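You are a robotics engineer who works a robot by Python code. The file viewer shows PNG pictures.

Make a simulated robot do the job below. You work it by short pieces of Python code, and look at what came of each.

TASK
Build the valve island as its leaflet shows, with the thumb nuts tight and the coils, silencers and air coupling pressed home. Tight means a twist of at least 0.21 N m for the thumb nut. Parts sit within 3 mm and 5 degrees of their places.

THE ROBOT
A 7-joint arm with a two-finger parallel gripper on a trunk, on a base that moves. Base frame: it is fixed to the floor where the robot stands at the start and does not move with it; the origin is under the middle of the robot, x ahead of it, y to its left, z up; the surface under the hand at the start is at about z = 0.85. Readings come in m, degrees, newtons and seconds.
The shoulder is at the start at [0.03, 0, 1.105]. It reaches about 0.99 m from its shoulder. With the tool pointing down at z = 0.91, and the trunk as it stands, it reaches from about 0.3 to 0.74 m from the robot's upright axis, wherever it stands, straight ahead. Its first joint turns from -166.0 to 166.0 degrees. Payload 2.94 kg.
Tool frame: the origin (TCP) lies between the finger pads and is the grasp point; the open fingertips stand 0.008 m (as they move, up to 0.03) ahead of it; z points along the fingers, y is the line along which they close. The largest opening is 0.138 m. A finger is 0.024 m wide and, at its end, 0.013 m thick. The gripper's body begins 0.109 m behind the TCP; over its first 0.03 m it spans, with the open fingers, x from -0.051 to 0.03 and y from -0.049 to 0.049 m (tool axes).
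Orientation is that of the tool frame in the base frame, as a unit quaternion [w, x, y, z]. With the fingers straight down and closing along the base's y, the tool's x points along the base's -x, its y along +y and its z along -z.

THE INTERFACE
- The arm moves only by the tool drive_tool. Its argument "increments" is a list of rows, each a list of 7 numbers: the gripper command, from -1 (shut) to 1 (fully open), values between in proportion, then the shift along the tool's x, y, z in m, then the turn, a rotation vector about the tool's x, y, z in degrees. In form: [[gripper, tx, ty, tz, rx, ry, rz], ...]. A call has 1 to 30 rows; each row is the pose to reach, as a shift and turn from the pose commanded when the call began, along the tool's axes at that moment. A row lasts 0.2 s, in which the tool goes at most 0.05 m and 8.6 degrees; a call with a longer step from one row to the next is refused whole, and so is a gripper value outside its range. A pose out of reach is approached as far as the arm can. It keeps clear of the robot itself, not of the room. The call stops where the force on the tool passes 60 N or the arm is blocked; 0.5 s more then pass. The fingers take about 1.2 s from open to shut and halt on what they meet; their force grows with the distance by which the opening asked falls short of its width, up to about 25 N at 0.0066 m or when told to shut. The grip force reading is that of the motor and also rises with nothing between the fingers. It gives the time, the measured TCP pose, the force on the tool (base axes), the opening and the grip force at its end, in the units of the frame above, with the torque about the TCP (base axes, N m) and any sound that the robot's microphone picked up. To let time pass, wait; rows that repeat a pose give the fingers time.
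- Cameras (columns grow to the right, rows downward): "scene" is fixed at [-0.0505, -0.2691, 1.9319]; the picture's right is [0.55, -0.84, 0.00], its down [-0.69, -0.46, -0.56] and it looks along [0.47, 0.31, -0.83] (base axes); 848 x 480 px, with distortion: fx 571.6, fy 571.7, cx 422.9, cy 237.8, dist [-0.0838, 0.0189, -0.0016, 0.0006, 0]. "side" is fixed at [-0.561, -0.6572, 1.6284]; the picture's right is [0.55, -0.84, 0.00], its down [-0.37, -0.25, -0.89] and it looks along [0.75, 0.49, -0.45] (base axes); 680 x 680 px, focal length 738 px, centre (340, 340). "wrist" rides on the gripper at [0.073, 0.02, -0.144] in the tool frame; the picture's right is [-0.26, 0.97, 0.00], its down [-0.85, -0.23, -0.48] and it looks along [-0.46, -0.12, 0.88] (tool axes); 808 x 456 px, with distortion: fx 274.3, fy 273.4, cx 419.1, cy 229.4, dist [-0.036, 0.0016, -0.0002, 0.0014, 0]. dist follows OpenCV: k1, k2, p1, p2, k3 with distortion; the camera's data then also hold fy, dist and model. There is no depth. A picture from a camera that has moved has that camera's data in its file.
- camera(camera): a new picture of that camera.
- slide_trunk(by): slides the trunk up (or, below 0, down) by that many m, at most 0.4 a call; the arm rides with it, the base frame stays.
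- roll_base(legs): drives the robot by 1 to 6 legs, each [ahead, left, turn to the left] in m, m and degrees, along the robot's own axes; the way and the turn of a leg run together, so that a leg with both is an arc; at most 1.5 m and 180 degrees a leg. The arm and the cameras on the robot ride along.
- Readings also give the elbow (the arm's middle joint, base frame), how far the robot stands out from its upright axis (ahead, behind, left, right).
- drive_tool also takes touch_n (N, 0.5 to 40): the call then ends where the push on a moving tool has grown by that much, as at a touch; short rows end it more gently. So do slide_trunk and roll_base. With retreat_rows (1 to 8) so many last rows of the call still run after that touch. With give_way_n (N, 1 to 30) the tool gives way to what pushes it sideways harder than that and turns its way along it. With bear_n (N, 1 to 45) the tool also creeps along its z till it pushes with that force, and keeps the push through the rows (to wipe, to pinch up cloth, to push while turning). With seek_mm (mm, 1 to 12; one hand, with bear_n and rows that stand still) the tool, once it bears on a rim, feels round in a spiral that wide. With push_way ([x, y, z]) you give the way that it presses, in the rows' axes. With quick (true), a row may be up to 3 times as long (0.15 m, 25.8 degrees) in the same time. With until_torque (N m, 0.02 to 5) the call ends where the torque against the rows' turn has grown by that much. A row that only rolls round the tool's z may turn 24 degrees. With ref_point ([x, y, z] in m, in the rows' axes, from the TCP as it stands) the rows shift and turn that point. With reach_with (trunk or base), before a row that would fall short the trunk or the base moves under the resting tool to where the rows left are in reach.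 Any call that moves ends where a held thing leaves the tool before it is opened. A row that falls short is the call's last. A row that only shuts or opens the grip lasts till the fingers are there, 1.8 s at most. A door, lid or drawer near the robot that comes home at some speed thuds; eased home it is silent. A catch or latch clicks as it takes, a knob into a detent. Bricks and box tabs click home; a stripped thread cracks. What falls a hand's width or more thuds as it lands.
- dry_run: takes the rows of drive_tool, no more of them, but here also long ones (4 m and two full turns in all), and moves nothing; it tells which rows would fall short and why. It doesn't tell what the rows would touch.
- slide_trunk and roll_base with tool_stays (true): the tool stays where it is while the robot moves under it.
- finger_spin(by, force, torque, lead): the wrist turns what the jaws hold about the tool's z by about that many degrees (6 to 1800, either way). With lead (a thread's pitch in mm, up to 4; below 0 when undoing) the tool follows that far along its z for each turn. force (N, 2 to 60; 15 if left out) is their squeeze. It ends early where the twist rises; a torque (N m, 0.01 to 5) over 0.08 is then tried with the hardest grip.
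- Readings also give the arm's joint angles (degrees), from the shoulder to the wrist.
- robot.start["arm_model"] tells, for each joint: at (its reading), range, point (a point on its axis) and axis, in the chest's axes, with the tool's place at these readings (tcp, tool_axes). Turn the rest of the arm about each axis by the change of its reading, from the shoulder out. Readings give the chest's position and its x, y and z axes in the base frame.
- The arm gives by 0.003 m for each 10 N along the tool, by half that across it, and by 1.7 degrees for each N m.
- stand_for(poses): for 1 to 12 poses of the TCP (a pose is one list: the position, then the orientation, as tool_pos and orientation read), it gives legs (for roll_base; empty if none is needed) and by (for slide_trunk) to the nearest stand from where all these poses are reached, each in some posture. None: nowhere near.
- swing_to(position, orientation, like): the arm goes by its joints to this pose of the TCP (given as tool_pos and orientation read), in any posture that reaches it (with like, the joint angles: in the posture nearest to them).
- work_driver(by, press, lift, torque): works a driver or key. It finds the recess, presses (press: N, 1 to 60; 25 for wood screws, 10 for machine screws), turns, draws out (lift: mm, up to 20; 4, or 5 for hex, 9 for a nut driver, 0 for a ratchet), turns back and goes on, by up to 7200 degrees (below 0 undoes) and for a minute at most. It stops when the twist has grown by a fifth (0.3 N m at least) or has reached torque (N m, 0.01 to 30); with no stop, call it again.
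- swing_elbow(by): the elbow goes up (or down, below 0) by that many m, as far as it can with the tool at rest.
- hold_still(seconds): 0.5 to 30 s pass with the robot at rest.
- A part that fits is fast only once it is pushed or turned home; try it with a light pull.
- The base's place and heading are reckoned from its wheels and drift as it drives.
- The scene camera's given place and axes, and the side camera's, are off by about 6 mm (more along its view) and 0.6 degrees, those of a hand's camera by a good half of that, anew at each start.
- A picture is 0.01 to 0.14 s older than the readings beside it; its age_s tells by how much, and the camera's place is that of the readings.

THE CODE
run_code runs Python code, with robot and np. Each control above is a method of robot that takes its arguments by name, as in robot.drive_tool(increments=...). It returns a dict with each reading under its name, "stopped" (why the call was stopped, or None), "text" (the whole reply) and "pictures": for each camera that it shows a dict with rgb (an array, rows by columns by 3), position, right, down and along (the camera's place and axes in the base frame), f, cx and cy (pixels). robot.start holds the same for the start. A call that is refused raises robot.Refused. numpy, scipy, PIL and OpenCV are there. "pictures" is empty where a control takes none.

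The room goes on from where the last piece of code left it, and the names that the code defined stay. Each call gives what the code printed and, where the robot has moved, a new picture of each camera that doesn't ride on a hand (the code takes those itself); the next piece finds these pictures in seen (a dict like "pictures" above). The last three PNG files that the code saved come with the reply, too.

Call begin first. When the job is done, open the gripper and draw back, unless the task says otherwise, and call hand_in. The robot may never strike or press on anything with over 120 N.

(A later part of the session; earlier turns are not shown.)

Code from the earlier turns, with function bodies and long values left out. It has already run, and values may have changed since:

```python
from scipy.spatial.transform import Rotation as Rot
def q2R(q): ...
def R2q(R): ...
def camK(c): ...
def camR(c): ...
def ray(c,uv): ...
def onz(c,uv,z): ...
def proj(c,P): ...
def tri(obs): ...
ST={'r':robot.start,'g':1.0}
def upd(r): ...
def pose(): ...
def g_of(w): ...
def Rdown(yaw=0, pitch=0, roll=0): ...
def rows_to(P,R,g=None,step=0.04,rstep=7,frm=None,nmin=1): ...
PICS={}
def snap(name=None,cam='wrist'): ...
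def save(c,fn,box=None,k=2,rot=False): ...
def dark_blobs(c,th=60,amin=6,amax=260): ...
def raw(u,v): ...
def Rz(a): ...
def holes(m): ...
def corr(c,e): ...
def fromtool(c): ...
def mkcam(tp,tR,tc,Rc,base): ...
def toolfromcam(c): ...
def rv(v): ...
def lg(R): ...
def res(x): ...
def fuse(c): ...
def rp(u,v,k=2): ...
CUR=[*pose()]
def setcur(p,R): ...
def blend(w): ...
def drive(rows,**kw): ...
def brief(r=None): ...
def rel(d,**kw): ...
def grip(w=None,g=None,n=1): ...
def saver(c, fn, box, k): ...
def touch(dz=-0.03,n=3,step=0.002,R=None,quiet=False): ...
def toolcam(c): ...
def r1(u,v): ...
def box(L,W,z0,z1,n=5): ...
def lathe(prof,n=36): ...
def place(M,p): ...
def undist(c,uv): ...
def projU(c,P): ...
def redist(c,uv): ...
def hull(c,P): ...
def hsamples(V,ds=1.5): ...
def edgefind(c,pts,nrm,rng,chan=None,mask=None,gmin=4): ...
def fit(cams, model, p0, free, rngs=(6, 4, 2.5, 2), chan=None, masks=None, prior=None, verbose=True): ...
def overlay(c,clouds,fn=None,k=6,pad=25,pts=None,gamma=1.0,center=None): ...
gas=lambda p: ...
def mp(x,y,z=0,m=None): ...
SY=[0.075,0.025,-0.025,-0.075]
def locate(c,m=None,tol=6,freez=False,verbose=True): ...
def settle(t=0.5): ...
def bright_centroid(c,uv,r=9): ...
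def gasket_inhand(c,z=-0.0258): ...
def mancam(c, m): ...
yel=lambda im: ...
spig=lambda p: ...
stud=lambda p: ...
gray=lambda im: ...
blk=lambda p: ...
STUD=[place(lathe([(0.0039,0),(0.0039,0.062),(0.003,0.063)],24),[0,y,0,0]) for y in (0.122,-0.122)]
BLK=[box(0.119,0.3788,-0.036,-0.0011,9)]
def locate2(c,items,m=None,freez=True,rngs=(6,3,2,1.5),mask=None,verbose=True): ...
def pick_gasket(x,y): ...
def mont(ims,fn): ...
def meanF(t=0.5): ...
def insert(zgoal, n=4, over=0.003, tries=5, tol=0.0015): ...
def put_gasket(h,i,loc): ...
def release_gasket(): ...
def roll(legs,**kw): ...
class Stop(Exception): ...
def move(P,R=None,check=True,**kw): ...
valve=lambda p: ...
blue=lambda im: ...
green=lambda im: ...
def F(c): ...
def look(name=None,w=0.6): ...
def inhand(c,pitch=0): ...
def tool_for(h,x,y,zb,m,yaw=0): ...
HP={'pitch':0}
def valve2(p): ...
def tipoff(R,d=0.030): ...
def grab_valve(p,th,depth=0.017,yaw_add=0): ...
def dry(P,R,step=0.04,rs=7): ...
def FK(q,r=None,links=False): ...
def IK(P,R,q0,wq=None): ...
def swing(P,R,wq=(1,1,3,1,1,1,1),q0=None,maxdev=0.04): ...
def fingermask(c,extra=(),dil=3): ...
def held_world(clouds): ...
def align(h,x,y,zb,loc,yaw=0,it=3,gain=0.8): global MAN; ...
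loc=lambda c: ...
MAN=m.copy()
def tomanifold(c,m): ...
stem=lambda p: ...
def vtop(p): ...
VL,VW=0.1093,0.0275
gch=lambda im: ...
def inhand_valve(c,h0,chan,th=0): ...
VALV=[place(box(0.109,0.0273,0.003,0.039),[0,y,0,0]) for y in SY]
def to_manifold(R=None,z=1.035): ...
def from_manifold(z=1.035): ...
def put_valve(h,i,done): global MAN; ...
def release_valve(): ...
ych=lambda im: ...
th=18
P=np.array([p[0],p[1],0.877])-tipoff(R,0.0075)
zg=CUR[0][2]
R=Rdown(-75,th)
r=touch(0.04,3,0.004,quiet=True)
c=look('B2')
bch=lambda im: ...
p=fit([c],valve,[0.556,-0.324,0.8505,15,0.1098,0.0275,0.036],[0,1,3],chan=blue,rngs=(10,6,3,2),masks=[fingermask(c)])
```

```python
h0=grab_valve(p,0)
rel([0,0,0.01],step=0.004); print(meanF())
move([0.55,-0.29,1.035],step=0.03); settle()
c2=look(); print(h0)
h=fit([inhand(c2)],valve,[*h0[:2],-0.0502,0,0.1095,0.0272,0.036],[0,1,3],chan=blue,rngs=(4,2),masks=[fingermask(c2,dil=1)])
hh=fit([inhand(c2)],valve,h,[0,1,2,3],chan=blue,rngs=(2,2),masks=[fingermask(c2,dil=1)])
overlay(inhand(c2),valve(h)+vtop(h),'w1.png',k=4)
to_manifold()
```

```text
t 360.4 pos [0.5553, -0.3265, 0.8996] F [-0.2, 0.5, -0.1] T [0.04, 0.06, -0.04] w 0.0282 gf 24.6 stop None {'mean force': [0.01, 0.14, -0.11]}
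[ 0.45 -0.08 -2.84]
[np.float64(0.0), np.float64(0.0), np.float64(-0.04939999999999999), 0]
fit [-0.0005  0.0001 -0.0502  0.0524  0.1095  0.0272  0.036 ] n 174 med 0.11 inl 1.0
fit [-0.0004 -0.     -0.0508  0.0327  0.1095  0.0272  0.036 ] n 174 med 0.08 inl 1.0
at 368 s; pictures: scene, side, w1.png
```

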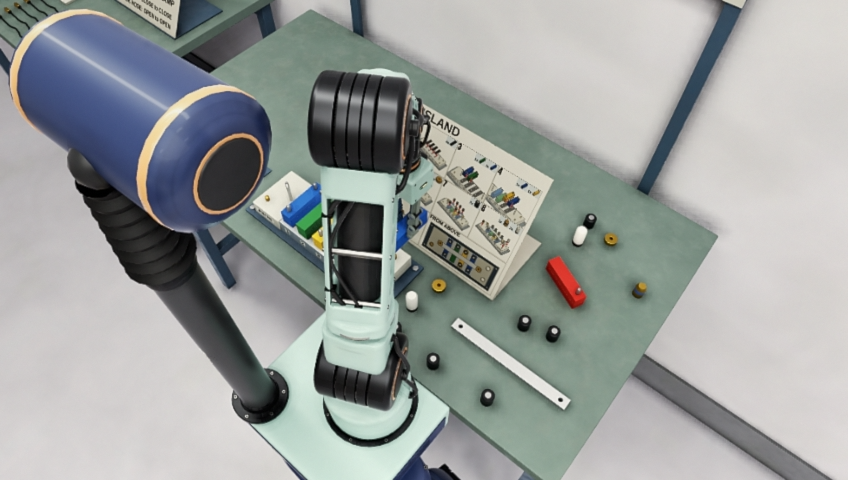

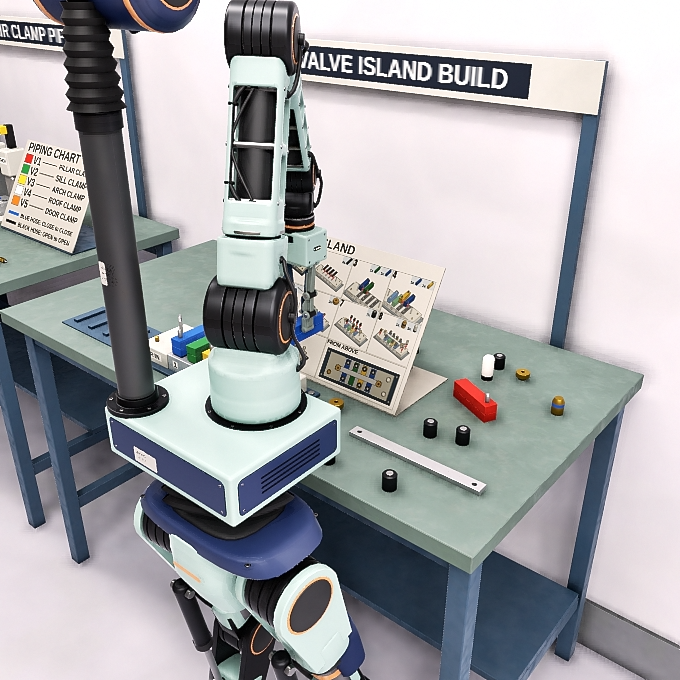

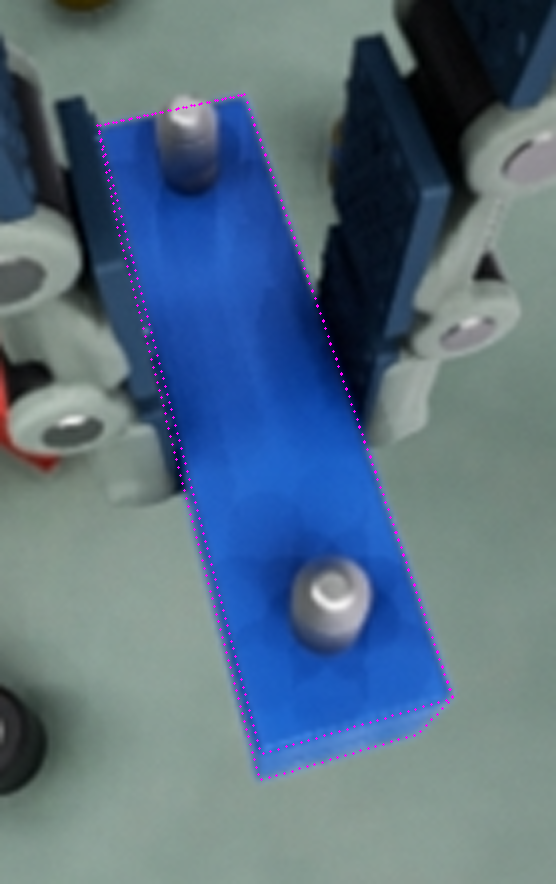

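```python
h=hh.copy(); h[2]=-0.0506
put_valve(h,3,[0,1,2])
```

```text
fit [ 0.4475  0.3098  0.895  -5.8961] n 678 med 0.59 inl 0.51
fit [ 0.4476  0.3103  0.8942 -5.8631] n 812 med 0.25 inl 0.8
  corr mm [ 0.88  1.85 -5.2 ] rot [0.01 0.05 0.07]
fit [ 0.4476  0.3102  0.8942 -5.7942] n 783 med 0.25 inl 0.81
  corr mm [ 0.24  0.29 -0.01] rot [0.   0.   0.07]
fit [ 0.4477  0.3103  0.8941 -5.7111] n 793 med 0.25 inl 0.85
  corr mm [ 0.25  0.19 -0.09] rot [-0.    0.    0.08]
  z 0.9491 goal 0.9477 F [ 0.23 -0.16 -2.49] stopped
fit [ 0.4477  0.3098  0.8948 -5.821 ] n 833 med 0.23 inl 0.83
True bottom above manifold 0.004 xy err [ 0.0002  0.0001 -0.001 ]
at 381 s; pictures: scene, side, w0.png
```

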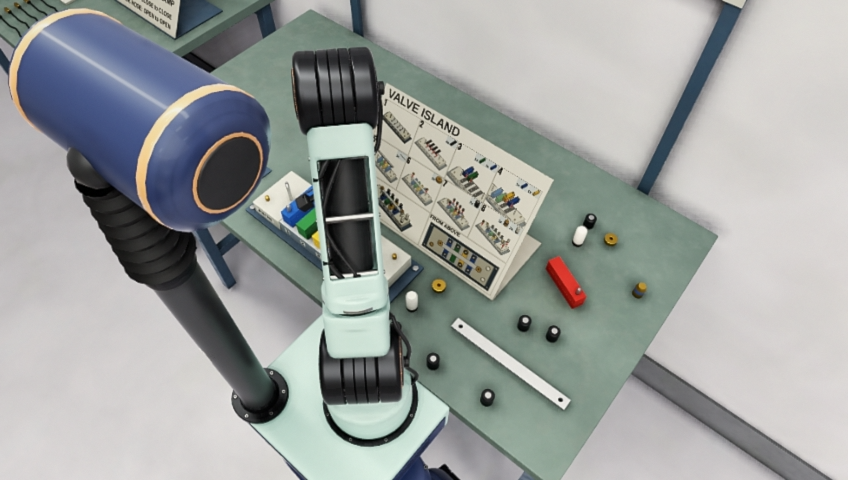

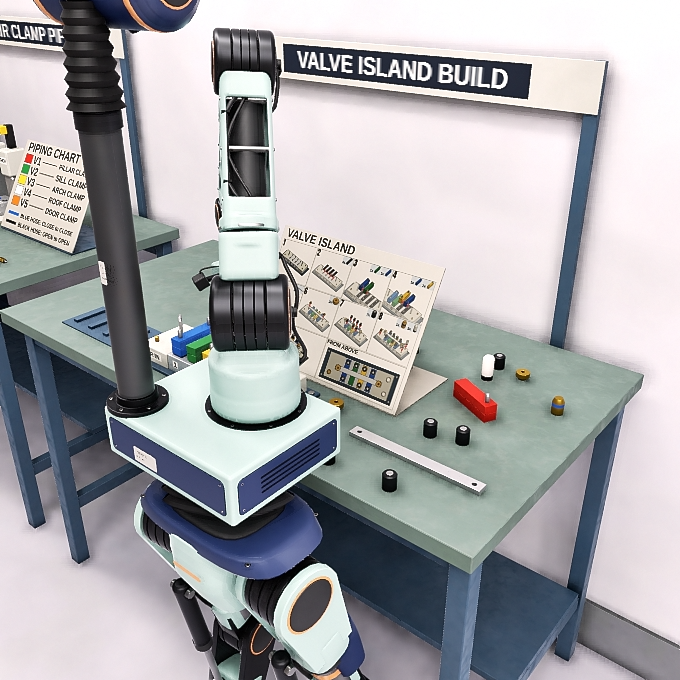

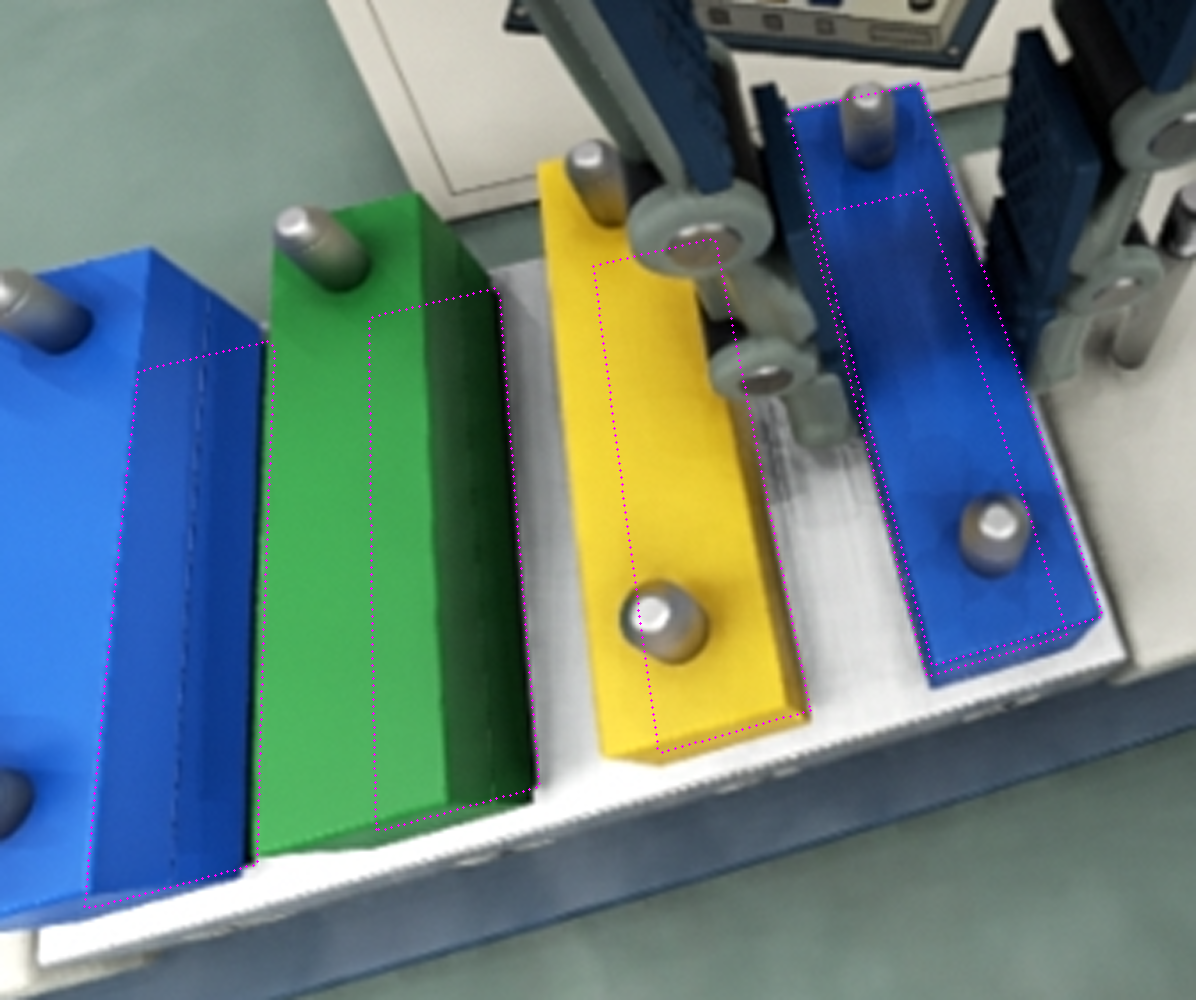

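```python
release_valve(); move([*CUR[0][:2],1.03]); grip(0.138)
VV=[]
for P,R in ((mp(0,0,0.125),Rdown(-6,0)),(mp(0.0,0.01,0.115),Rdown(-6,28)),(mp(0.0,0.05,0.125),Rdown(-50,10)),(mp(0.0,-0.03,0.125),Rdown(40,0))):
    move(P,R); settle(); c=look()
    m=locate2(c,STUD+BLK,mask=fingermask(c,[place(M,MAN) for M in VALV]),rngs=(5,3,2,1.5))
    VV.append(tomanifold(c,m)); VV[-1]['mask']=fingermask(c)
    if len(VV)==2: save(c,'w0.png',rot=True)
VP=[]
for i,ch in enumerate((blue,green,yel,blue)):
    VP.append(fit(VV,vtop,[0,SY[i],0.003,0,VL,VW],[0,1,2,3],rngs=(2.5,2,1.5),masks=[c['mask'] for c in VV]))
STEMS={}
stem=lambda p:[place(lathe([(p[4],0),(p[4],p[5]-0.005),(p[4]-0.0025,p[5])]),p)]
for i in range(4):
    for sx in (-1,1):
        if i==1 and sx==-1: continue
        STEMS[i,sx]=fit(VV,stem,[sx*0.04,SY[i],0.039,0,0.005,0.019],[0,1,4,5],rngs=(3,2,2),masks=[c['mask'] for c in VV])
overlay(VV[1],sum([stem(p) for p in STEMS.values()],[])+sum([vtop(p) for p in VP],[]),'w1.png',k=5)
```

```text
fit [ 0.4483  0.3093  0.8946 -5.7632] n 602 med 0.36 inl 0.76
fit [ 0.4487  0.3099  0.8957 -5.7642] n 731 med 0.17 inl 0.85
fit [ 0.4476  0.3084  0.8985 -6.0165] n 458 med 0.17 inl 0.75
fit [ 0.4482  0.3107  0.8967 -5.9715] n 586 med 0.33 inl 0.68
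fit [0.0003 0.0759 0.0013 0.166  0.1093 0.0275] n 822 med 0.25 inl 0.77
fit [ 0.0003  0.025  -0.0003  0.5012  0.1093  0.0275] n 830 med 0.29 inl 0.84
fit [ 0.0002 -0.0258  0.0013  0.0748  0.1093  0.0275] n 811 med 0.35 inl 0.77
fit [-0.0005 -0.0755  0.0024  0.0318  0.1093  0.0275] n 771 med 0.29 inl 0.76
fit [-0.0391  0.0753  0.039   0.      0.0049  0.0188] n 131 med 0.36 inl 0.73
fit [0.041  0.0757 0.039  0.     0.0051 0.0152] n 134 med 0.35 inl 0.69
fit [0.0401 0.025  0.039  0.     0.005  0.0183] n 138 med 0.31 inl 0.67
fit [-0.0397 -0.0254  0.039   0.      0.005   0.0186] n 154 med 0.23 inl 0.73
fit [ 0.0405 -0.0255  0.039   0.      0.005   0.0182] n 132 med 0.25 inl 0.72
fit [-0.04   -0.0754  0.039   0.      0.005   0.0178] n 123 med 0.27 inl 0.84
fit [ 0.0401 -0.0755  0.039   0.      0.005   0.018 ] n 134 med 0.24 inl 0.76
at 394 s; pictures: scene, side, w0.png, w1.png
```

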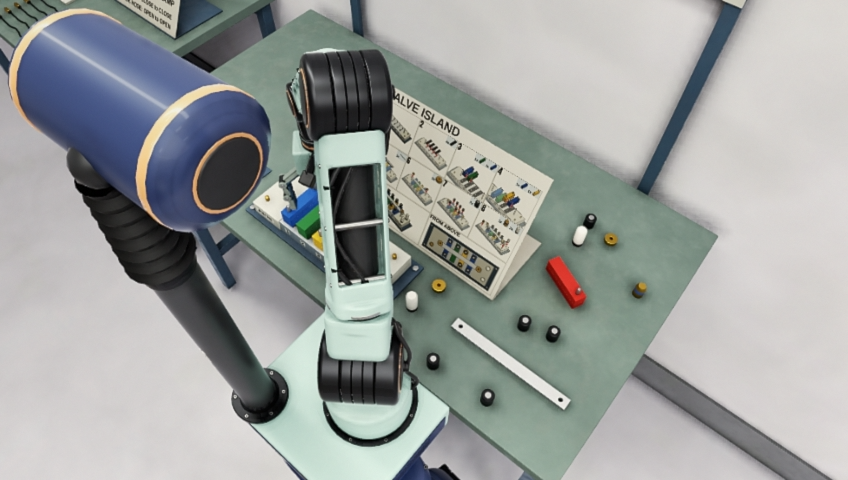

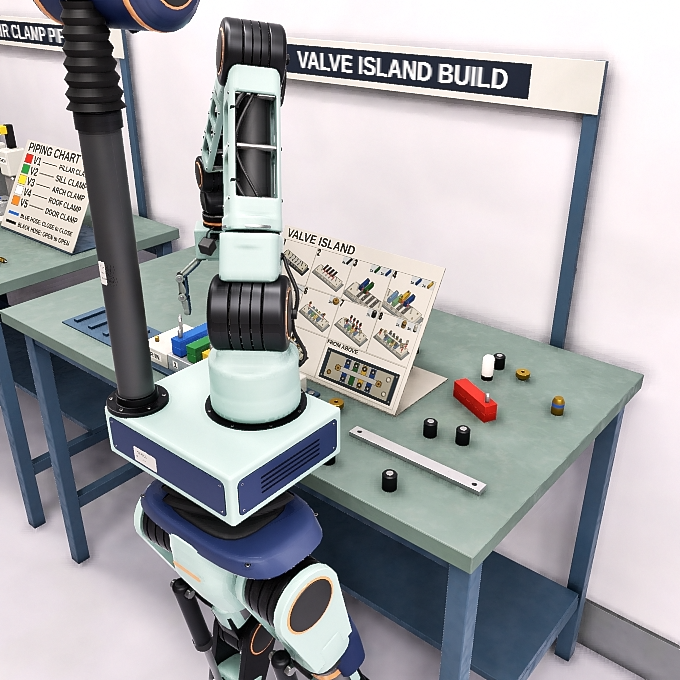

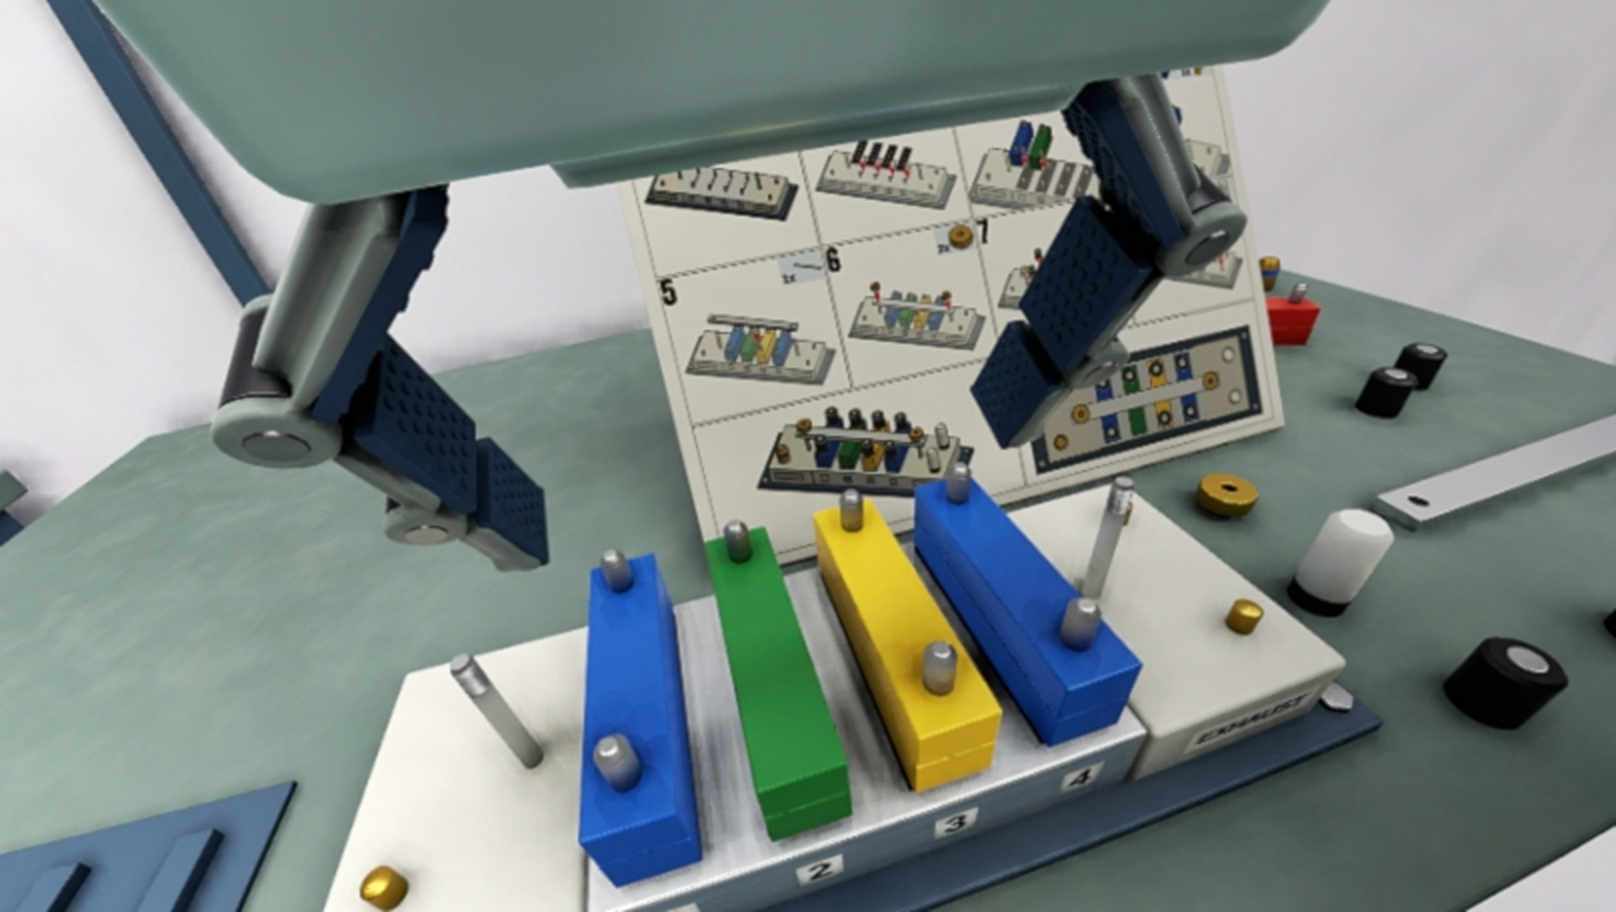

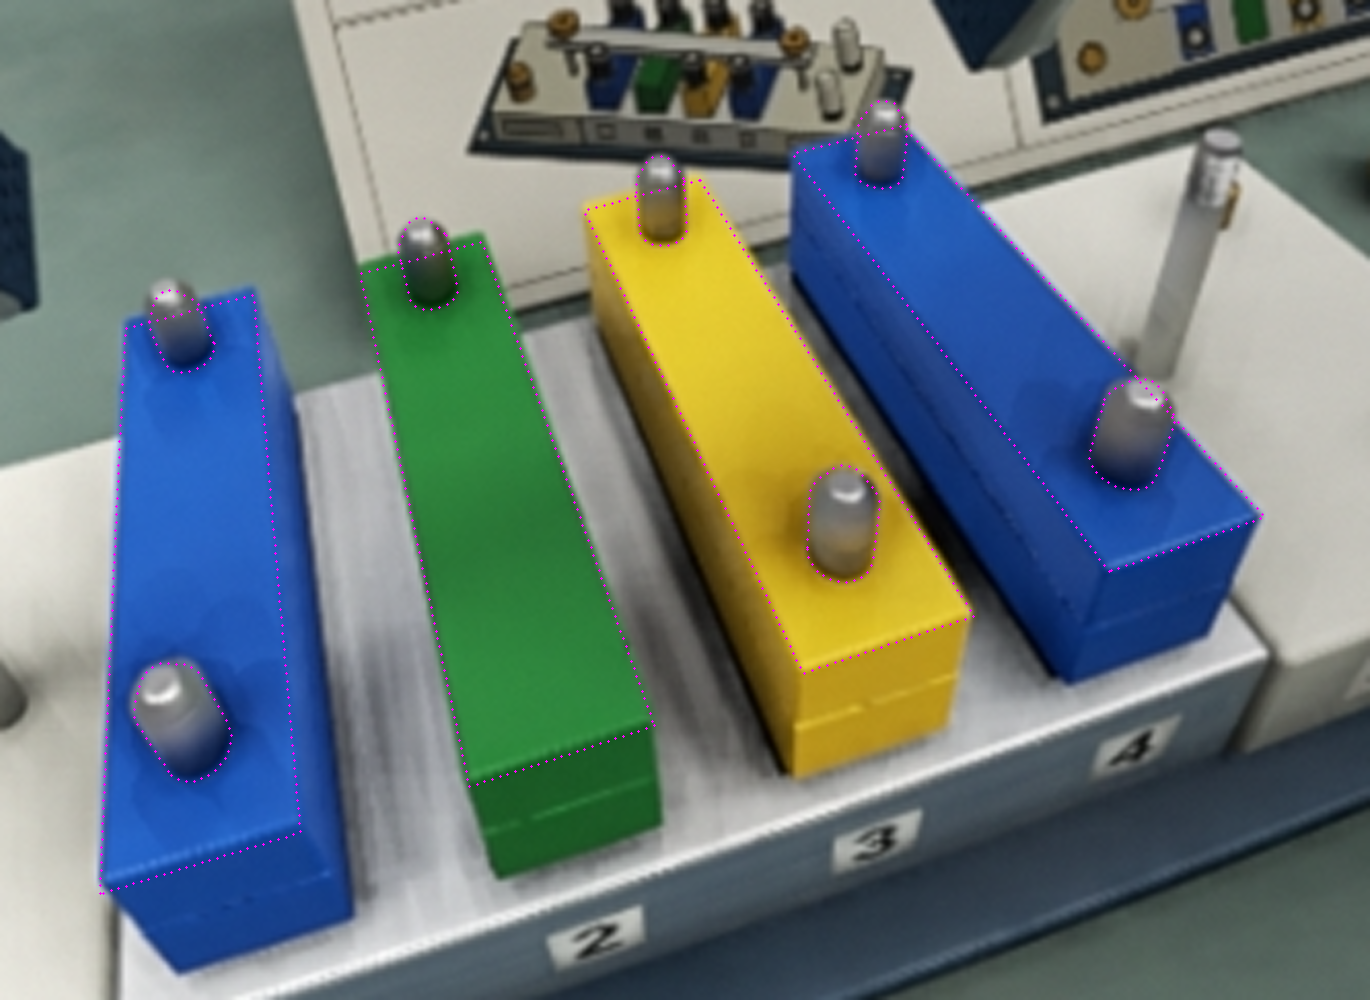

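```python
a=onz(PICS['R0'],rp(700,666),0.858); b=onz(PICS['R0'],rp(995,577),0.858); print(a,b,np.linalg.norm(a-b))
bc=(a+b)/2+[0.003,0.006,0]; by=np.degrees(np.arctan2(*(a-b)[1::-1])); print(bc,by)
MAN[:4]=[0.448,0.310,0.8948,-5.8]
from_manifold()
move([bc[0]+0.03,bc[1],1.0],Rdown(-6,0)); settle(); ca=look('Ba')
grip(0.06)
move([bc[0]+0.005,bc[1],0.98],Rdown(by)); print(ST['r']['joint angles']); settle(); cb=look('Bb')
bar=lambda p:[place(box(p[4],p[5],0,p[6],9),p)]
lum=lambda im:im.mean(2)
for c in (ca,cb): p=fit([c],bar,[bc[0],bc[1],0.8505,by,0.27,0.024,0.007],[0,1,3,4,5],rngs=(8,4,2),masks=[fingermask(c)])
mont([overlay(c,bar(p),k=3) for c in (ca,cb)],'w0.png')
```

```text
[ 0.4201 -0.0604  0.858 ] [ 0.3925 -0.3046  0.858 ] 0.2457834879800971
[ 0.4093 -0.1765  0.858 ] 83.56250553206219
[26.6, 11.4, 5.6, 141.4, -2.4, 27.2, -108.7]
fit [ 0.4121 -0.176   0.8505 84.1407  0.2777  0.0234  0.007 ] n 408 med 0.06 inl 1.0
fit [ 0.4117 -0.1748  0.8505 84.047   0.2769  0.024   0.007 ] n 411 med 0.05 inl 1.0
at 405 s; pictures: scene, side, w0.png
```

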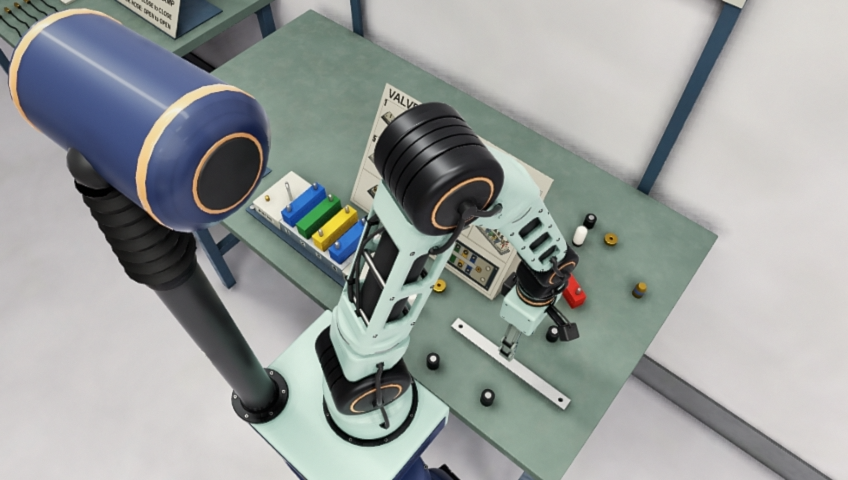

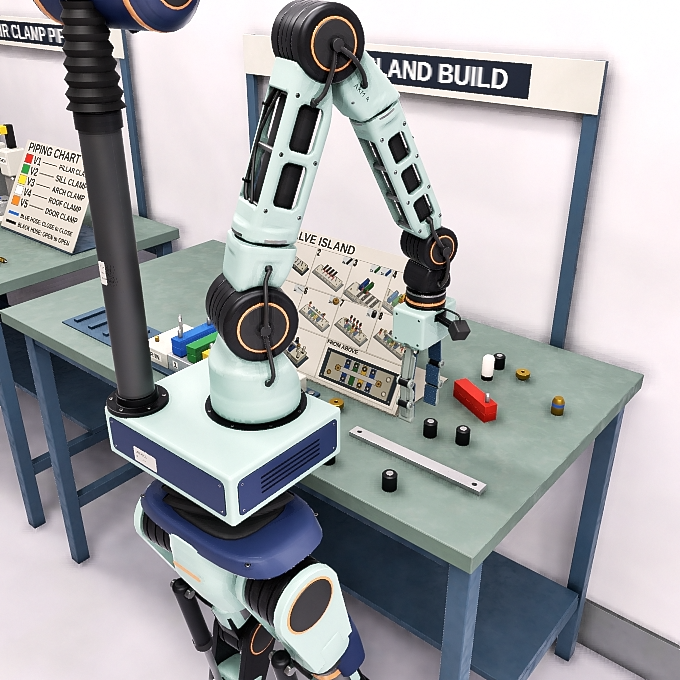

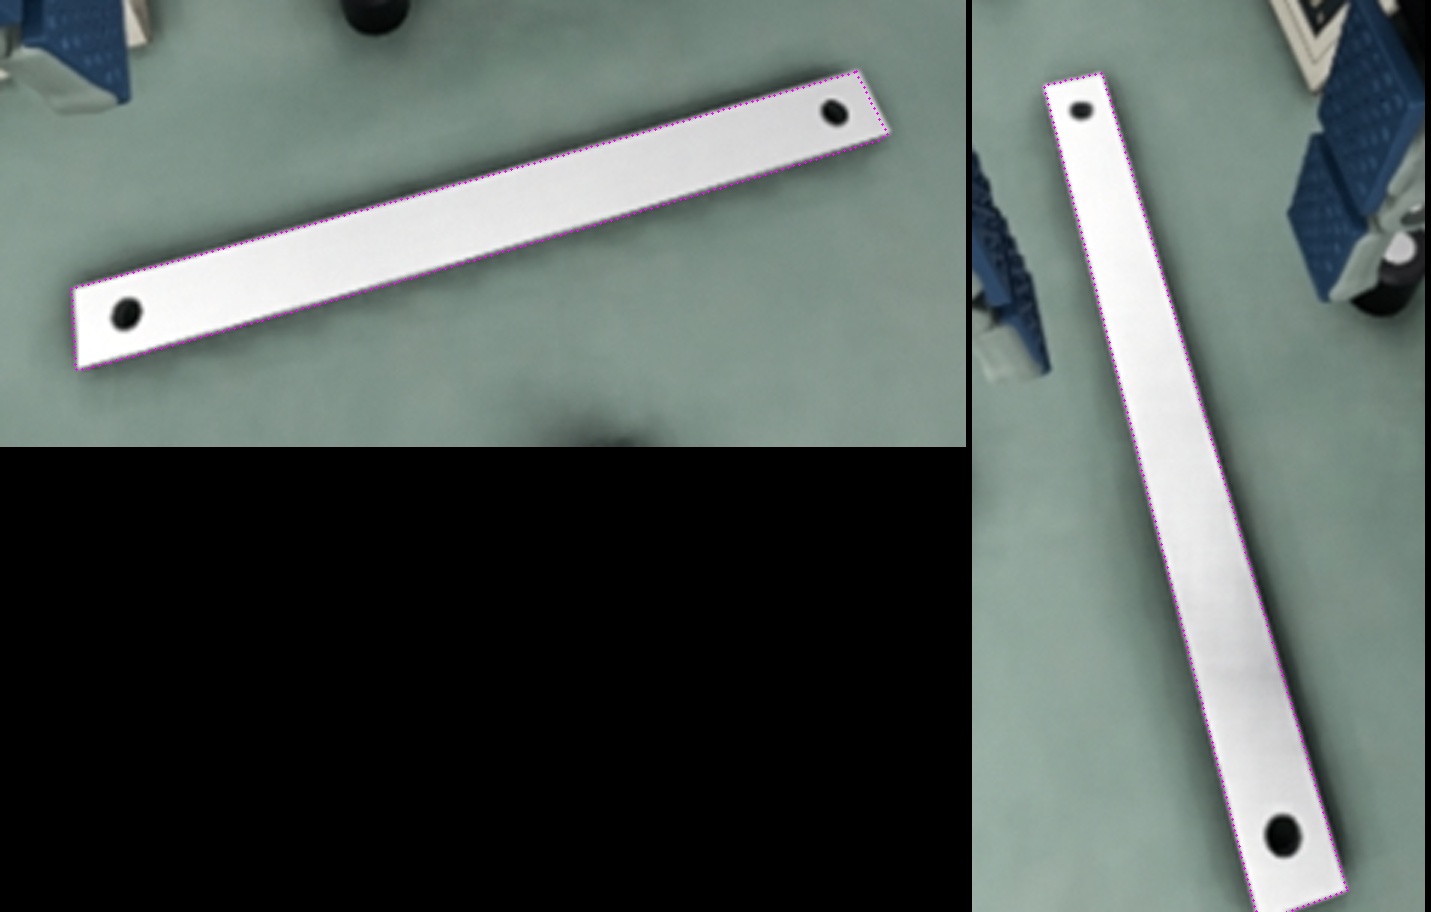

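```python
for c in (ca,cb):
    b=dark_blobs(c,amax=400); H=[]
    for s_ in (1,-1):
        u=proj(c,place(np.array([[s_*0.122,0,0.008]]),p))[0]; i=np.linalg.norm(b[:,:2]-u,axis=1).argmin(); H.append(onz(c,b[i,:2],0.8585))
        d=np.linalg.norm(H[-1]-c['position']); print('dia',2*np.sqrt(b[i,2]/np.pi))
    H=np.array(H); print(H.mean(0),np.linalg.norm(H[0]-H[1]),np.degrees(np.arctan2(*(H[0]-H[1])[1::-1])))
bc=H.mean(0); by=np.degrees(np.arctan2(*(H[0]-H[1])[1::-1]))
print(dry([bc[0],bc[1],0.882],Rdown(by)))
grip(0.04); move([bc[0],bc[1],0.905],Rdown(by),step=0.02); settle(); print(ST['r']['joint angles'])
c=look(); p=fit([c],bar,[bc[0],bc[1],0.8505,by,0.2765,0.024,0.008],[0,1,3],rngs=(4,2),masks=[fingermask(c)])
overlay(c,bar(p),'w0.png',k=3)
```

```text
dia 9.640875829802336
dia 8.136857890256438
[ 0.4115 -0.1757  0.8585] 0.24481256227885007 84.14539632754169
dia 5.753627391751592
dia 12.514330345744634
[ 0.4114 -0.1753  0.8585] 0.2438410082781512 84.04667790145852
every row is in reach
[23.6, 25.3, 2.6, 143.0, -6.5, 11.5, -104.9]
fit [ 0.4116 -0.1738  0.8505 84.0287  0.2765  0.024   0.008 ] n 478 med 0.17 inl 1.0
at 407 s; pictures: scene, side, w0.png
```

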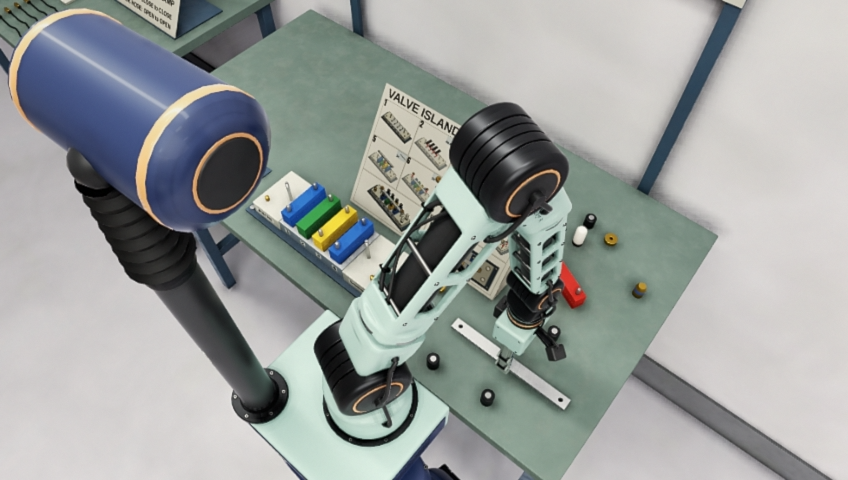

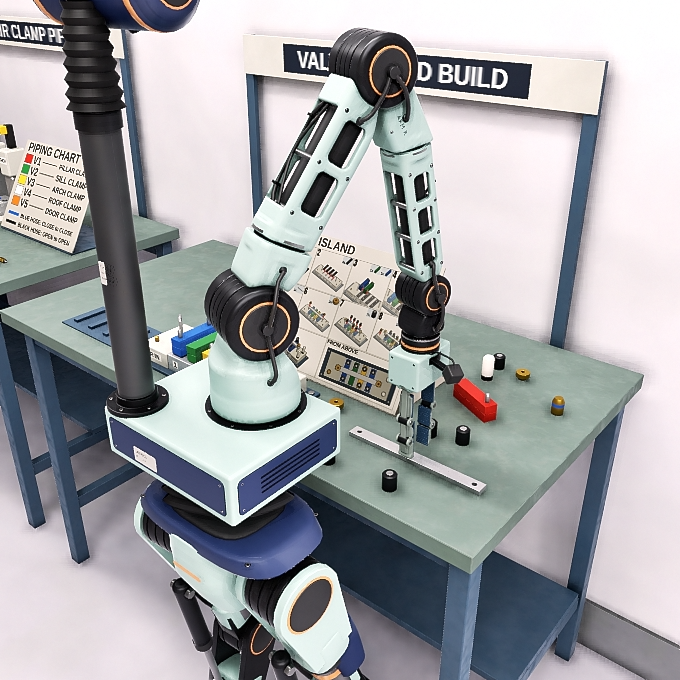

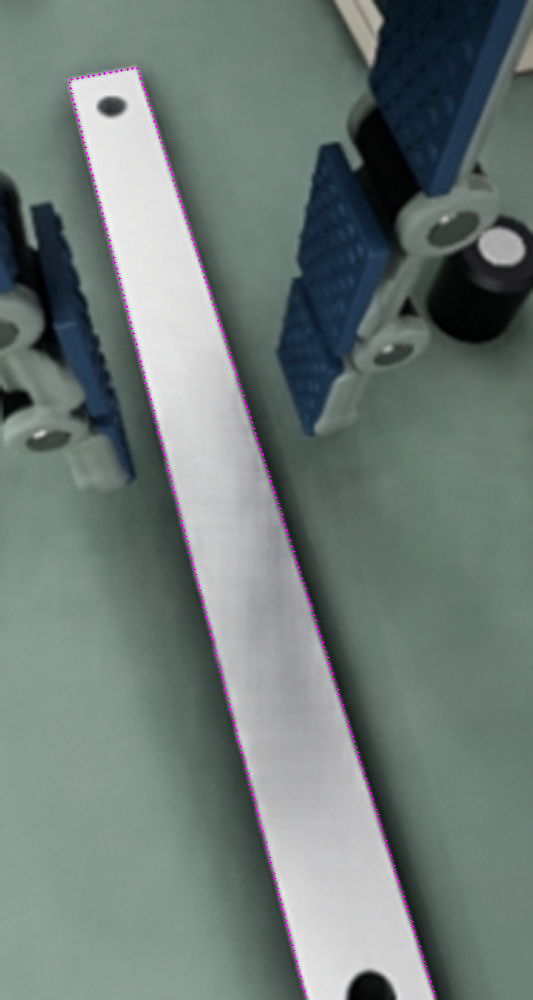

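```python
G=np.array([bc[0],bc[1],0])+Rz(by)@[-0.012,0,0]+[0.0002,0.0005,0]
move([G[0],G[1],0.892],Rdown(p[3]),step=0.005)
grip(0.034)
r=touch(-0.016,3,0.001)
rel([0,0,0.0012]); r=grip(g=-1); brief(r); HP['pitch']=0; zg=CUR[0][2]
c1=look()
rel([0,0,0.008],step=0.002); print(meanF(),ST['r']['wrist_torque'])
move([0.45,-0.18,0.96],step=0.02); move([0.478,-0.16,1.03]); settle(); print(ST['r']['joint angles'])
c2=look()
def bar2(p):
    M=box(0.2765,0.024,0,0.008,9)@Rot.from_euler('y',p[4]*100,degrees=True).as_matrix().T
    return [place(M,p)]
for c in (c1,c2): h=fit([inhand(c)],bar2,[0.012,0,-0.0312,0,0],[0,1,3],rngs=(4,2),masks=[fingermask(c,dil=1)])
mont([overlay(inhand(c),bar2(h),k=3) for c in (c1,c2)],'w0.png')
```

```text
t 412.7 pos [0.4083, -0.1851, 0.8792] F [0.2, 0.0, 0.8] T [-0.01, -0.02, 0.01] w 0.0333 gf 0.0 stop stopped in row 16: the force on the tool changed by as much as was asked; the commanded pose now lies on the row's line, as far along as the tool got {'stopped in row 16': "the force on the tool changed by as much as was asked; the commanded pose now lies on the row's line, as far along as the tool got"}
t 414.0 pos [0.4086, -0.1859, 0.8808] F [0.3, 0.0, 1.1] T [0.01, -0.01, -0.01] w 0.0241 gf 25.4 stop None {'mean force': [-0.1, 0.13, -0.24]}
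[-0.15 -0.51 -1.7 ] [0.01, 0.0, -0.02]
[22.9, 10.3, 9.7, 130.4, -2.6, 39.6, -101.5]
fit [ 0.001  -0.0001 -0.0312 -0.0379  0.    ] n 359 med 0.07 inl 1.0
fit [ 0.0006 -0.0001 -0.0312  0.0164  0.    ] n 358 med 0.29 inl 0.95
at 419 s; pictures: scene, side, w0.png
```

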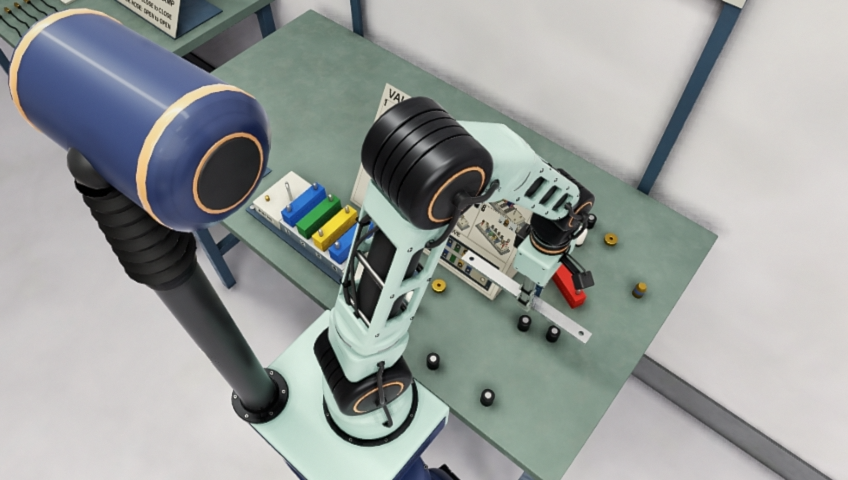

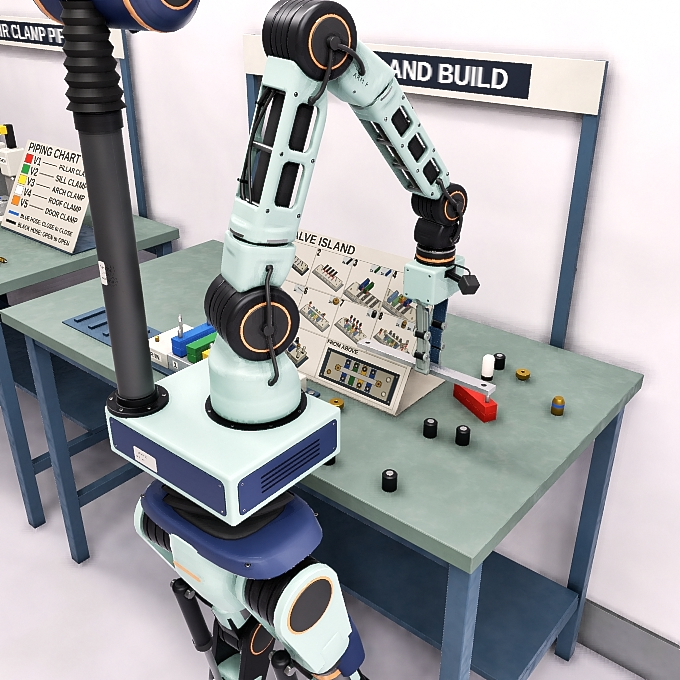

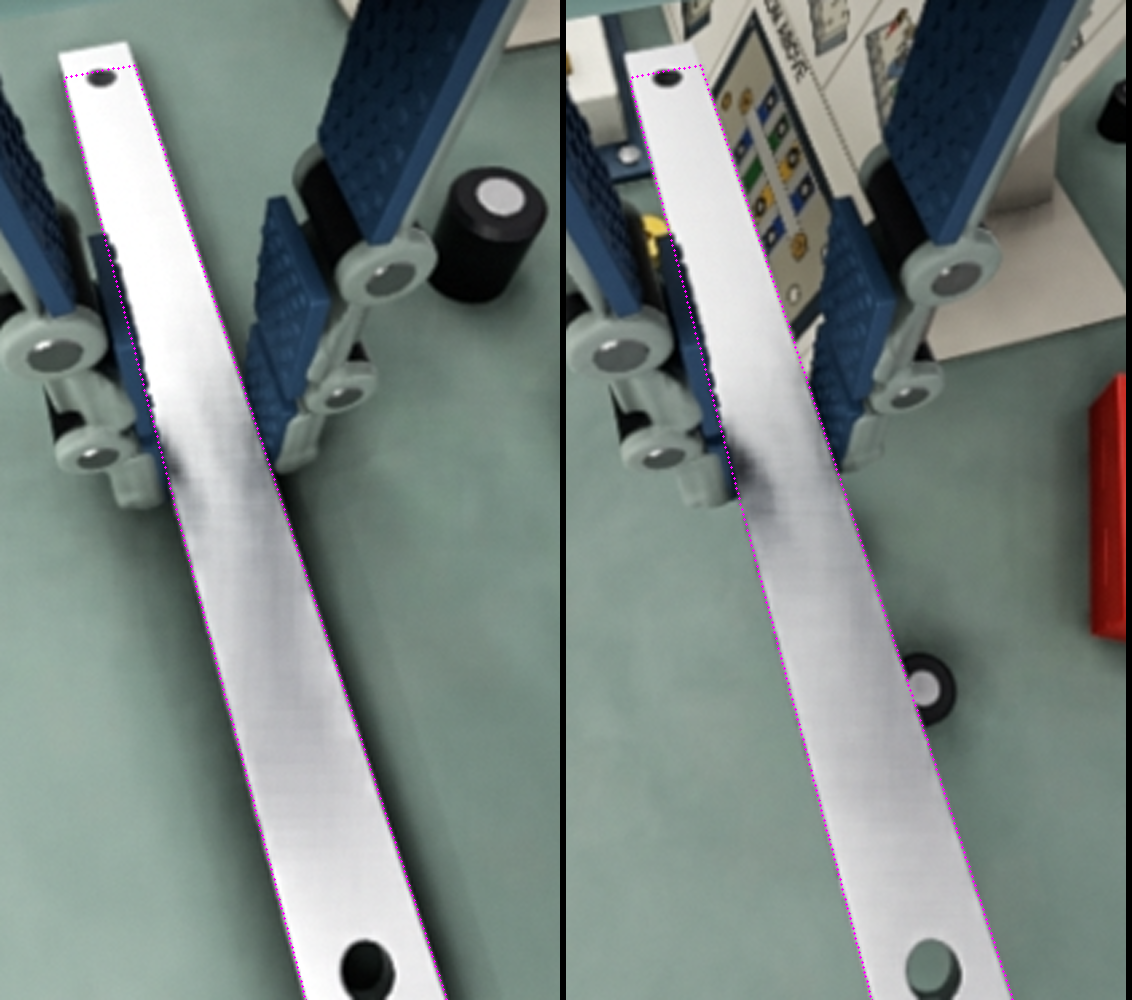

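```python
def circ(r,x,y,z,n=32): 
    a=np.linspace(0,2*np.pi,n,endpoint=False); return np.c_[x+r*np.cos(a),y+r*np.sin(a),np.full(n,z)]
def bar3(p):
    Rp=Rot.from_euler('y',p[4]*100,degrees=True).as_matrix()
    Ms=[box(0.2765,0.024,0.0079,0.008,9),circ(p[5],0.122,0,0.008),circ(p[5],-0.122,0,0.008)]
    return [place(M@Rp.T,p) for M in Ms]
def bar_inhand(c,h0):
    mk=fingermask(c,dil=1); mk[340:368,380:520]=False
    h=fit([inhand(c)],bar3,h0,[0,1,3,5],rngs=(4,2),masks=[mk])
    return fit([inhand(c)],bar3,h,[0,1,2,3,4,5],rngs=(2,1.5),masks=[mk])
for c in (c1,c2): h=bar_inhand(c,[0.012,0,-0.0312,0,0,0.0047])
im=overlay(inhand(c1),bar3(h),k=3); mont([im,overlay(inhand(c2),bar3(h)[1:2],k=12,pad=12),overlay(inhand(c2),bar3(h)[2:],k=12,pad=12)],'w0.png')
```

```text
fit [ 0.0111 -0.     -0.0312 -0.082   0.      0.0049] n 440 med 0.24 inl 0.92
fit [ 0.0116  0.0002 -0.0294 -0.0833  0.0019  0.0048] n 442 med 0.05 inl 1.0
fit [ 0.0112 -0.     -0.0312 -0.057   0.      0.005 ] n 440 med 0.15 inl 0.9
fit [ 0.0113  0.0001 -0.0305  0.0117 -0.0035  0.005 ] n 441 med 0.14 inl 0.98
at 419 s; pictures: w0.png
```

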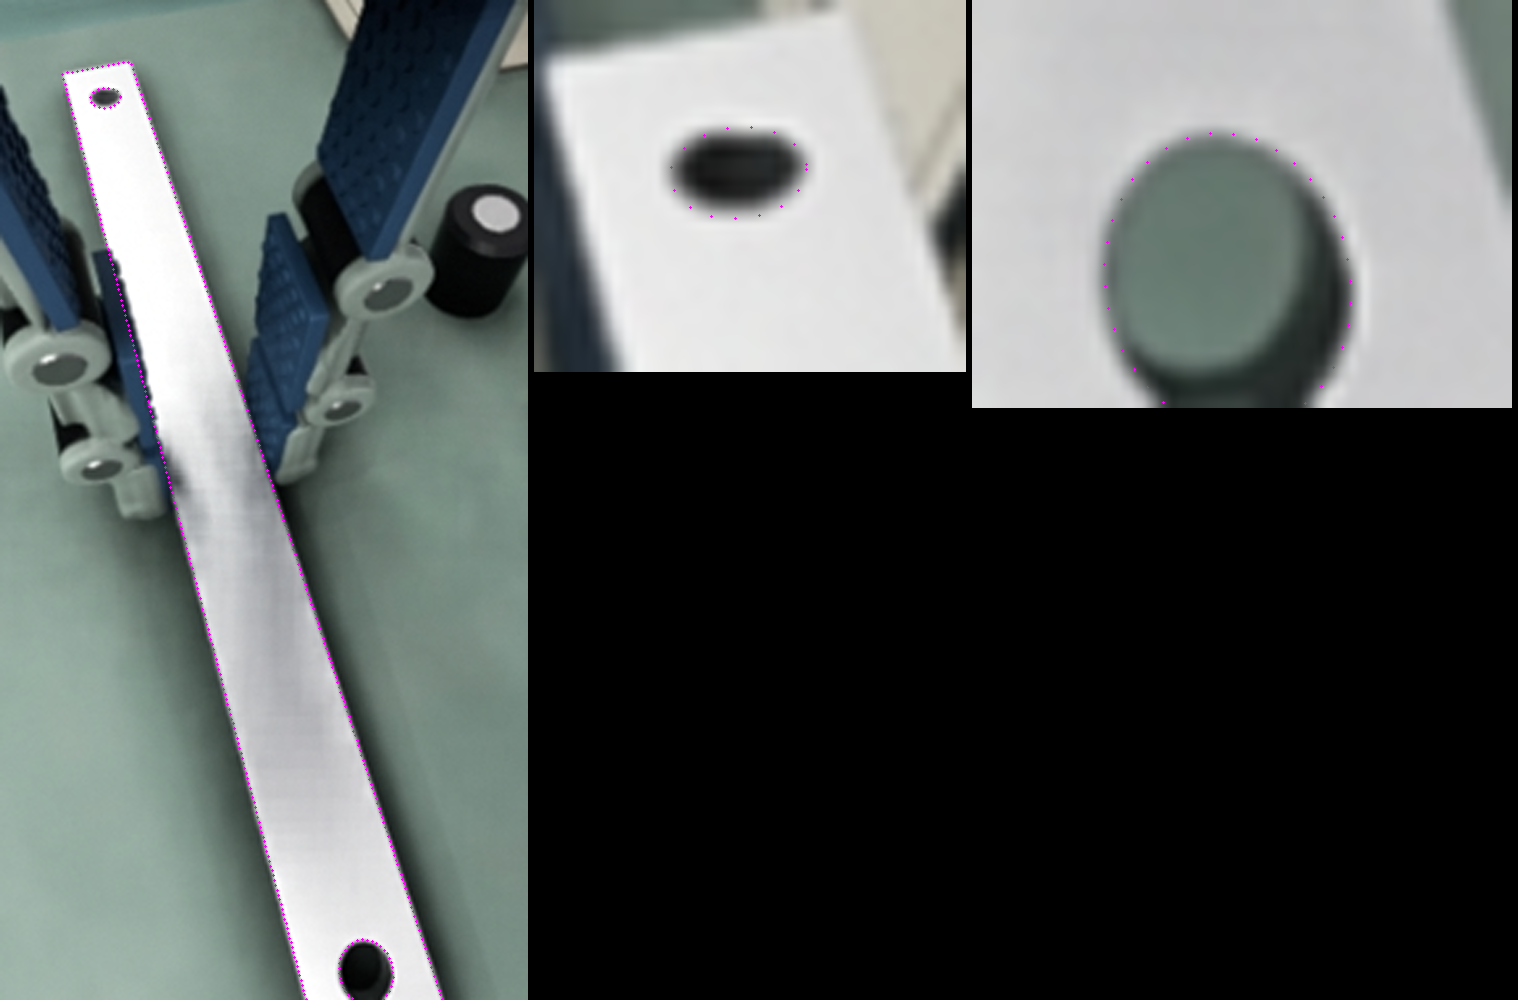

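```python
h=np.array([0.0114,0.0001,-0.0303,-0.03,0,0.005])
VOFF=[(0.0005,0.0003),(0.0002,0),(0.0003,-0.0004),(0,-0.0004)]
VTOP=[place(box(VL,VW,0.0389,0.039),[VOFF[i][0],SY[i]+VOFF[i][1],0,0.15]) for i in range(4)]
VALV=[place(box(0.1096,0.0276,0.003,0.039),[VOFF[i][0],SY[i]+VOFF[i][1],0,0.15]) for i in range(4)]
SXY={(i,sx):np.array([sx*0.04+VOFF[i][0],SY[i]+VOFF[i][1]+sx*0.0001]) for i in range(4) for sx in (-1,1) if (i,sx)!=(1,-1)}
STEM={k:stem([*v,0.039,0,0.005,0.0183])[0] for k,v in SXY.items()}
SPXY=dict(air=(-0.035,0.165),exn=(-0.035,-0.165),exf=(0.035,-0.165))
SPIG={k:spig([*v,0,0,0.0046,0.012])[0] for k,v in SPXY.items()}
Rb=Rdown(MAN[3]+90)
move([0.478,-0.05,1.035],Rb); move([0.478,0.12,1.035],Rb)
P,R=tool_for(h,0,0,0.085,MAN,90); move([P[0],P[1],1.035],R); move(P,R,step=0.01); settle(); print(ST['r']['joint angles'])
def locb(c,rngs=(4,2,1.5)):
    mk=fingermask(c,held_world([place(box(0.2765,0.024,0,0.008,9),h)]))
    return locate2(c,VTOP+BLK+list(STEM.values())+list(SPIG.values())+STUD,mask=mk,rngs=rngs)
c=look(); m=locb(c,(6,4,2,1.5)); hh=bar_inhand(c,h)
overlay(c,[place(M,m) for M in VTOP+BLK+list(STEM.values())+STUD],'w0.png',k=3)
```

```text
[-33.4, 27.8, 26.6, 111.4, -17.5, 44.7, -20.1]
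fit [ 0.447   0.3104  0.8956 -5.9304] n 791 med 0.41 inl 0.74
fit [ 0.0121  0.0001 -0.0303  0.0559  0.      0.0047] n 441 med 0.22 inl 0.84
fit [ 0.0118  0.0001 -0.0303  0.0774 -0.001   0.0047] n 443 med 0.2 inl 0.89
at 424 s; pictures: scene, side, w0.png
```

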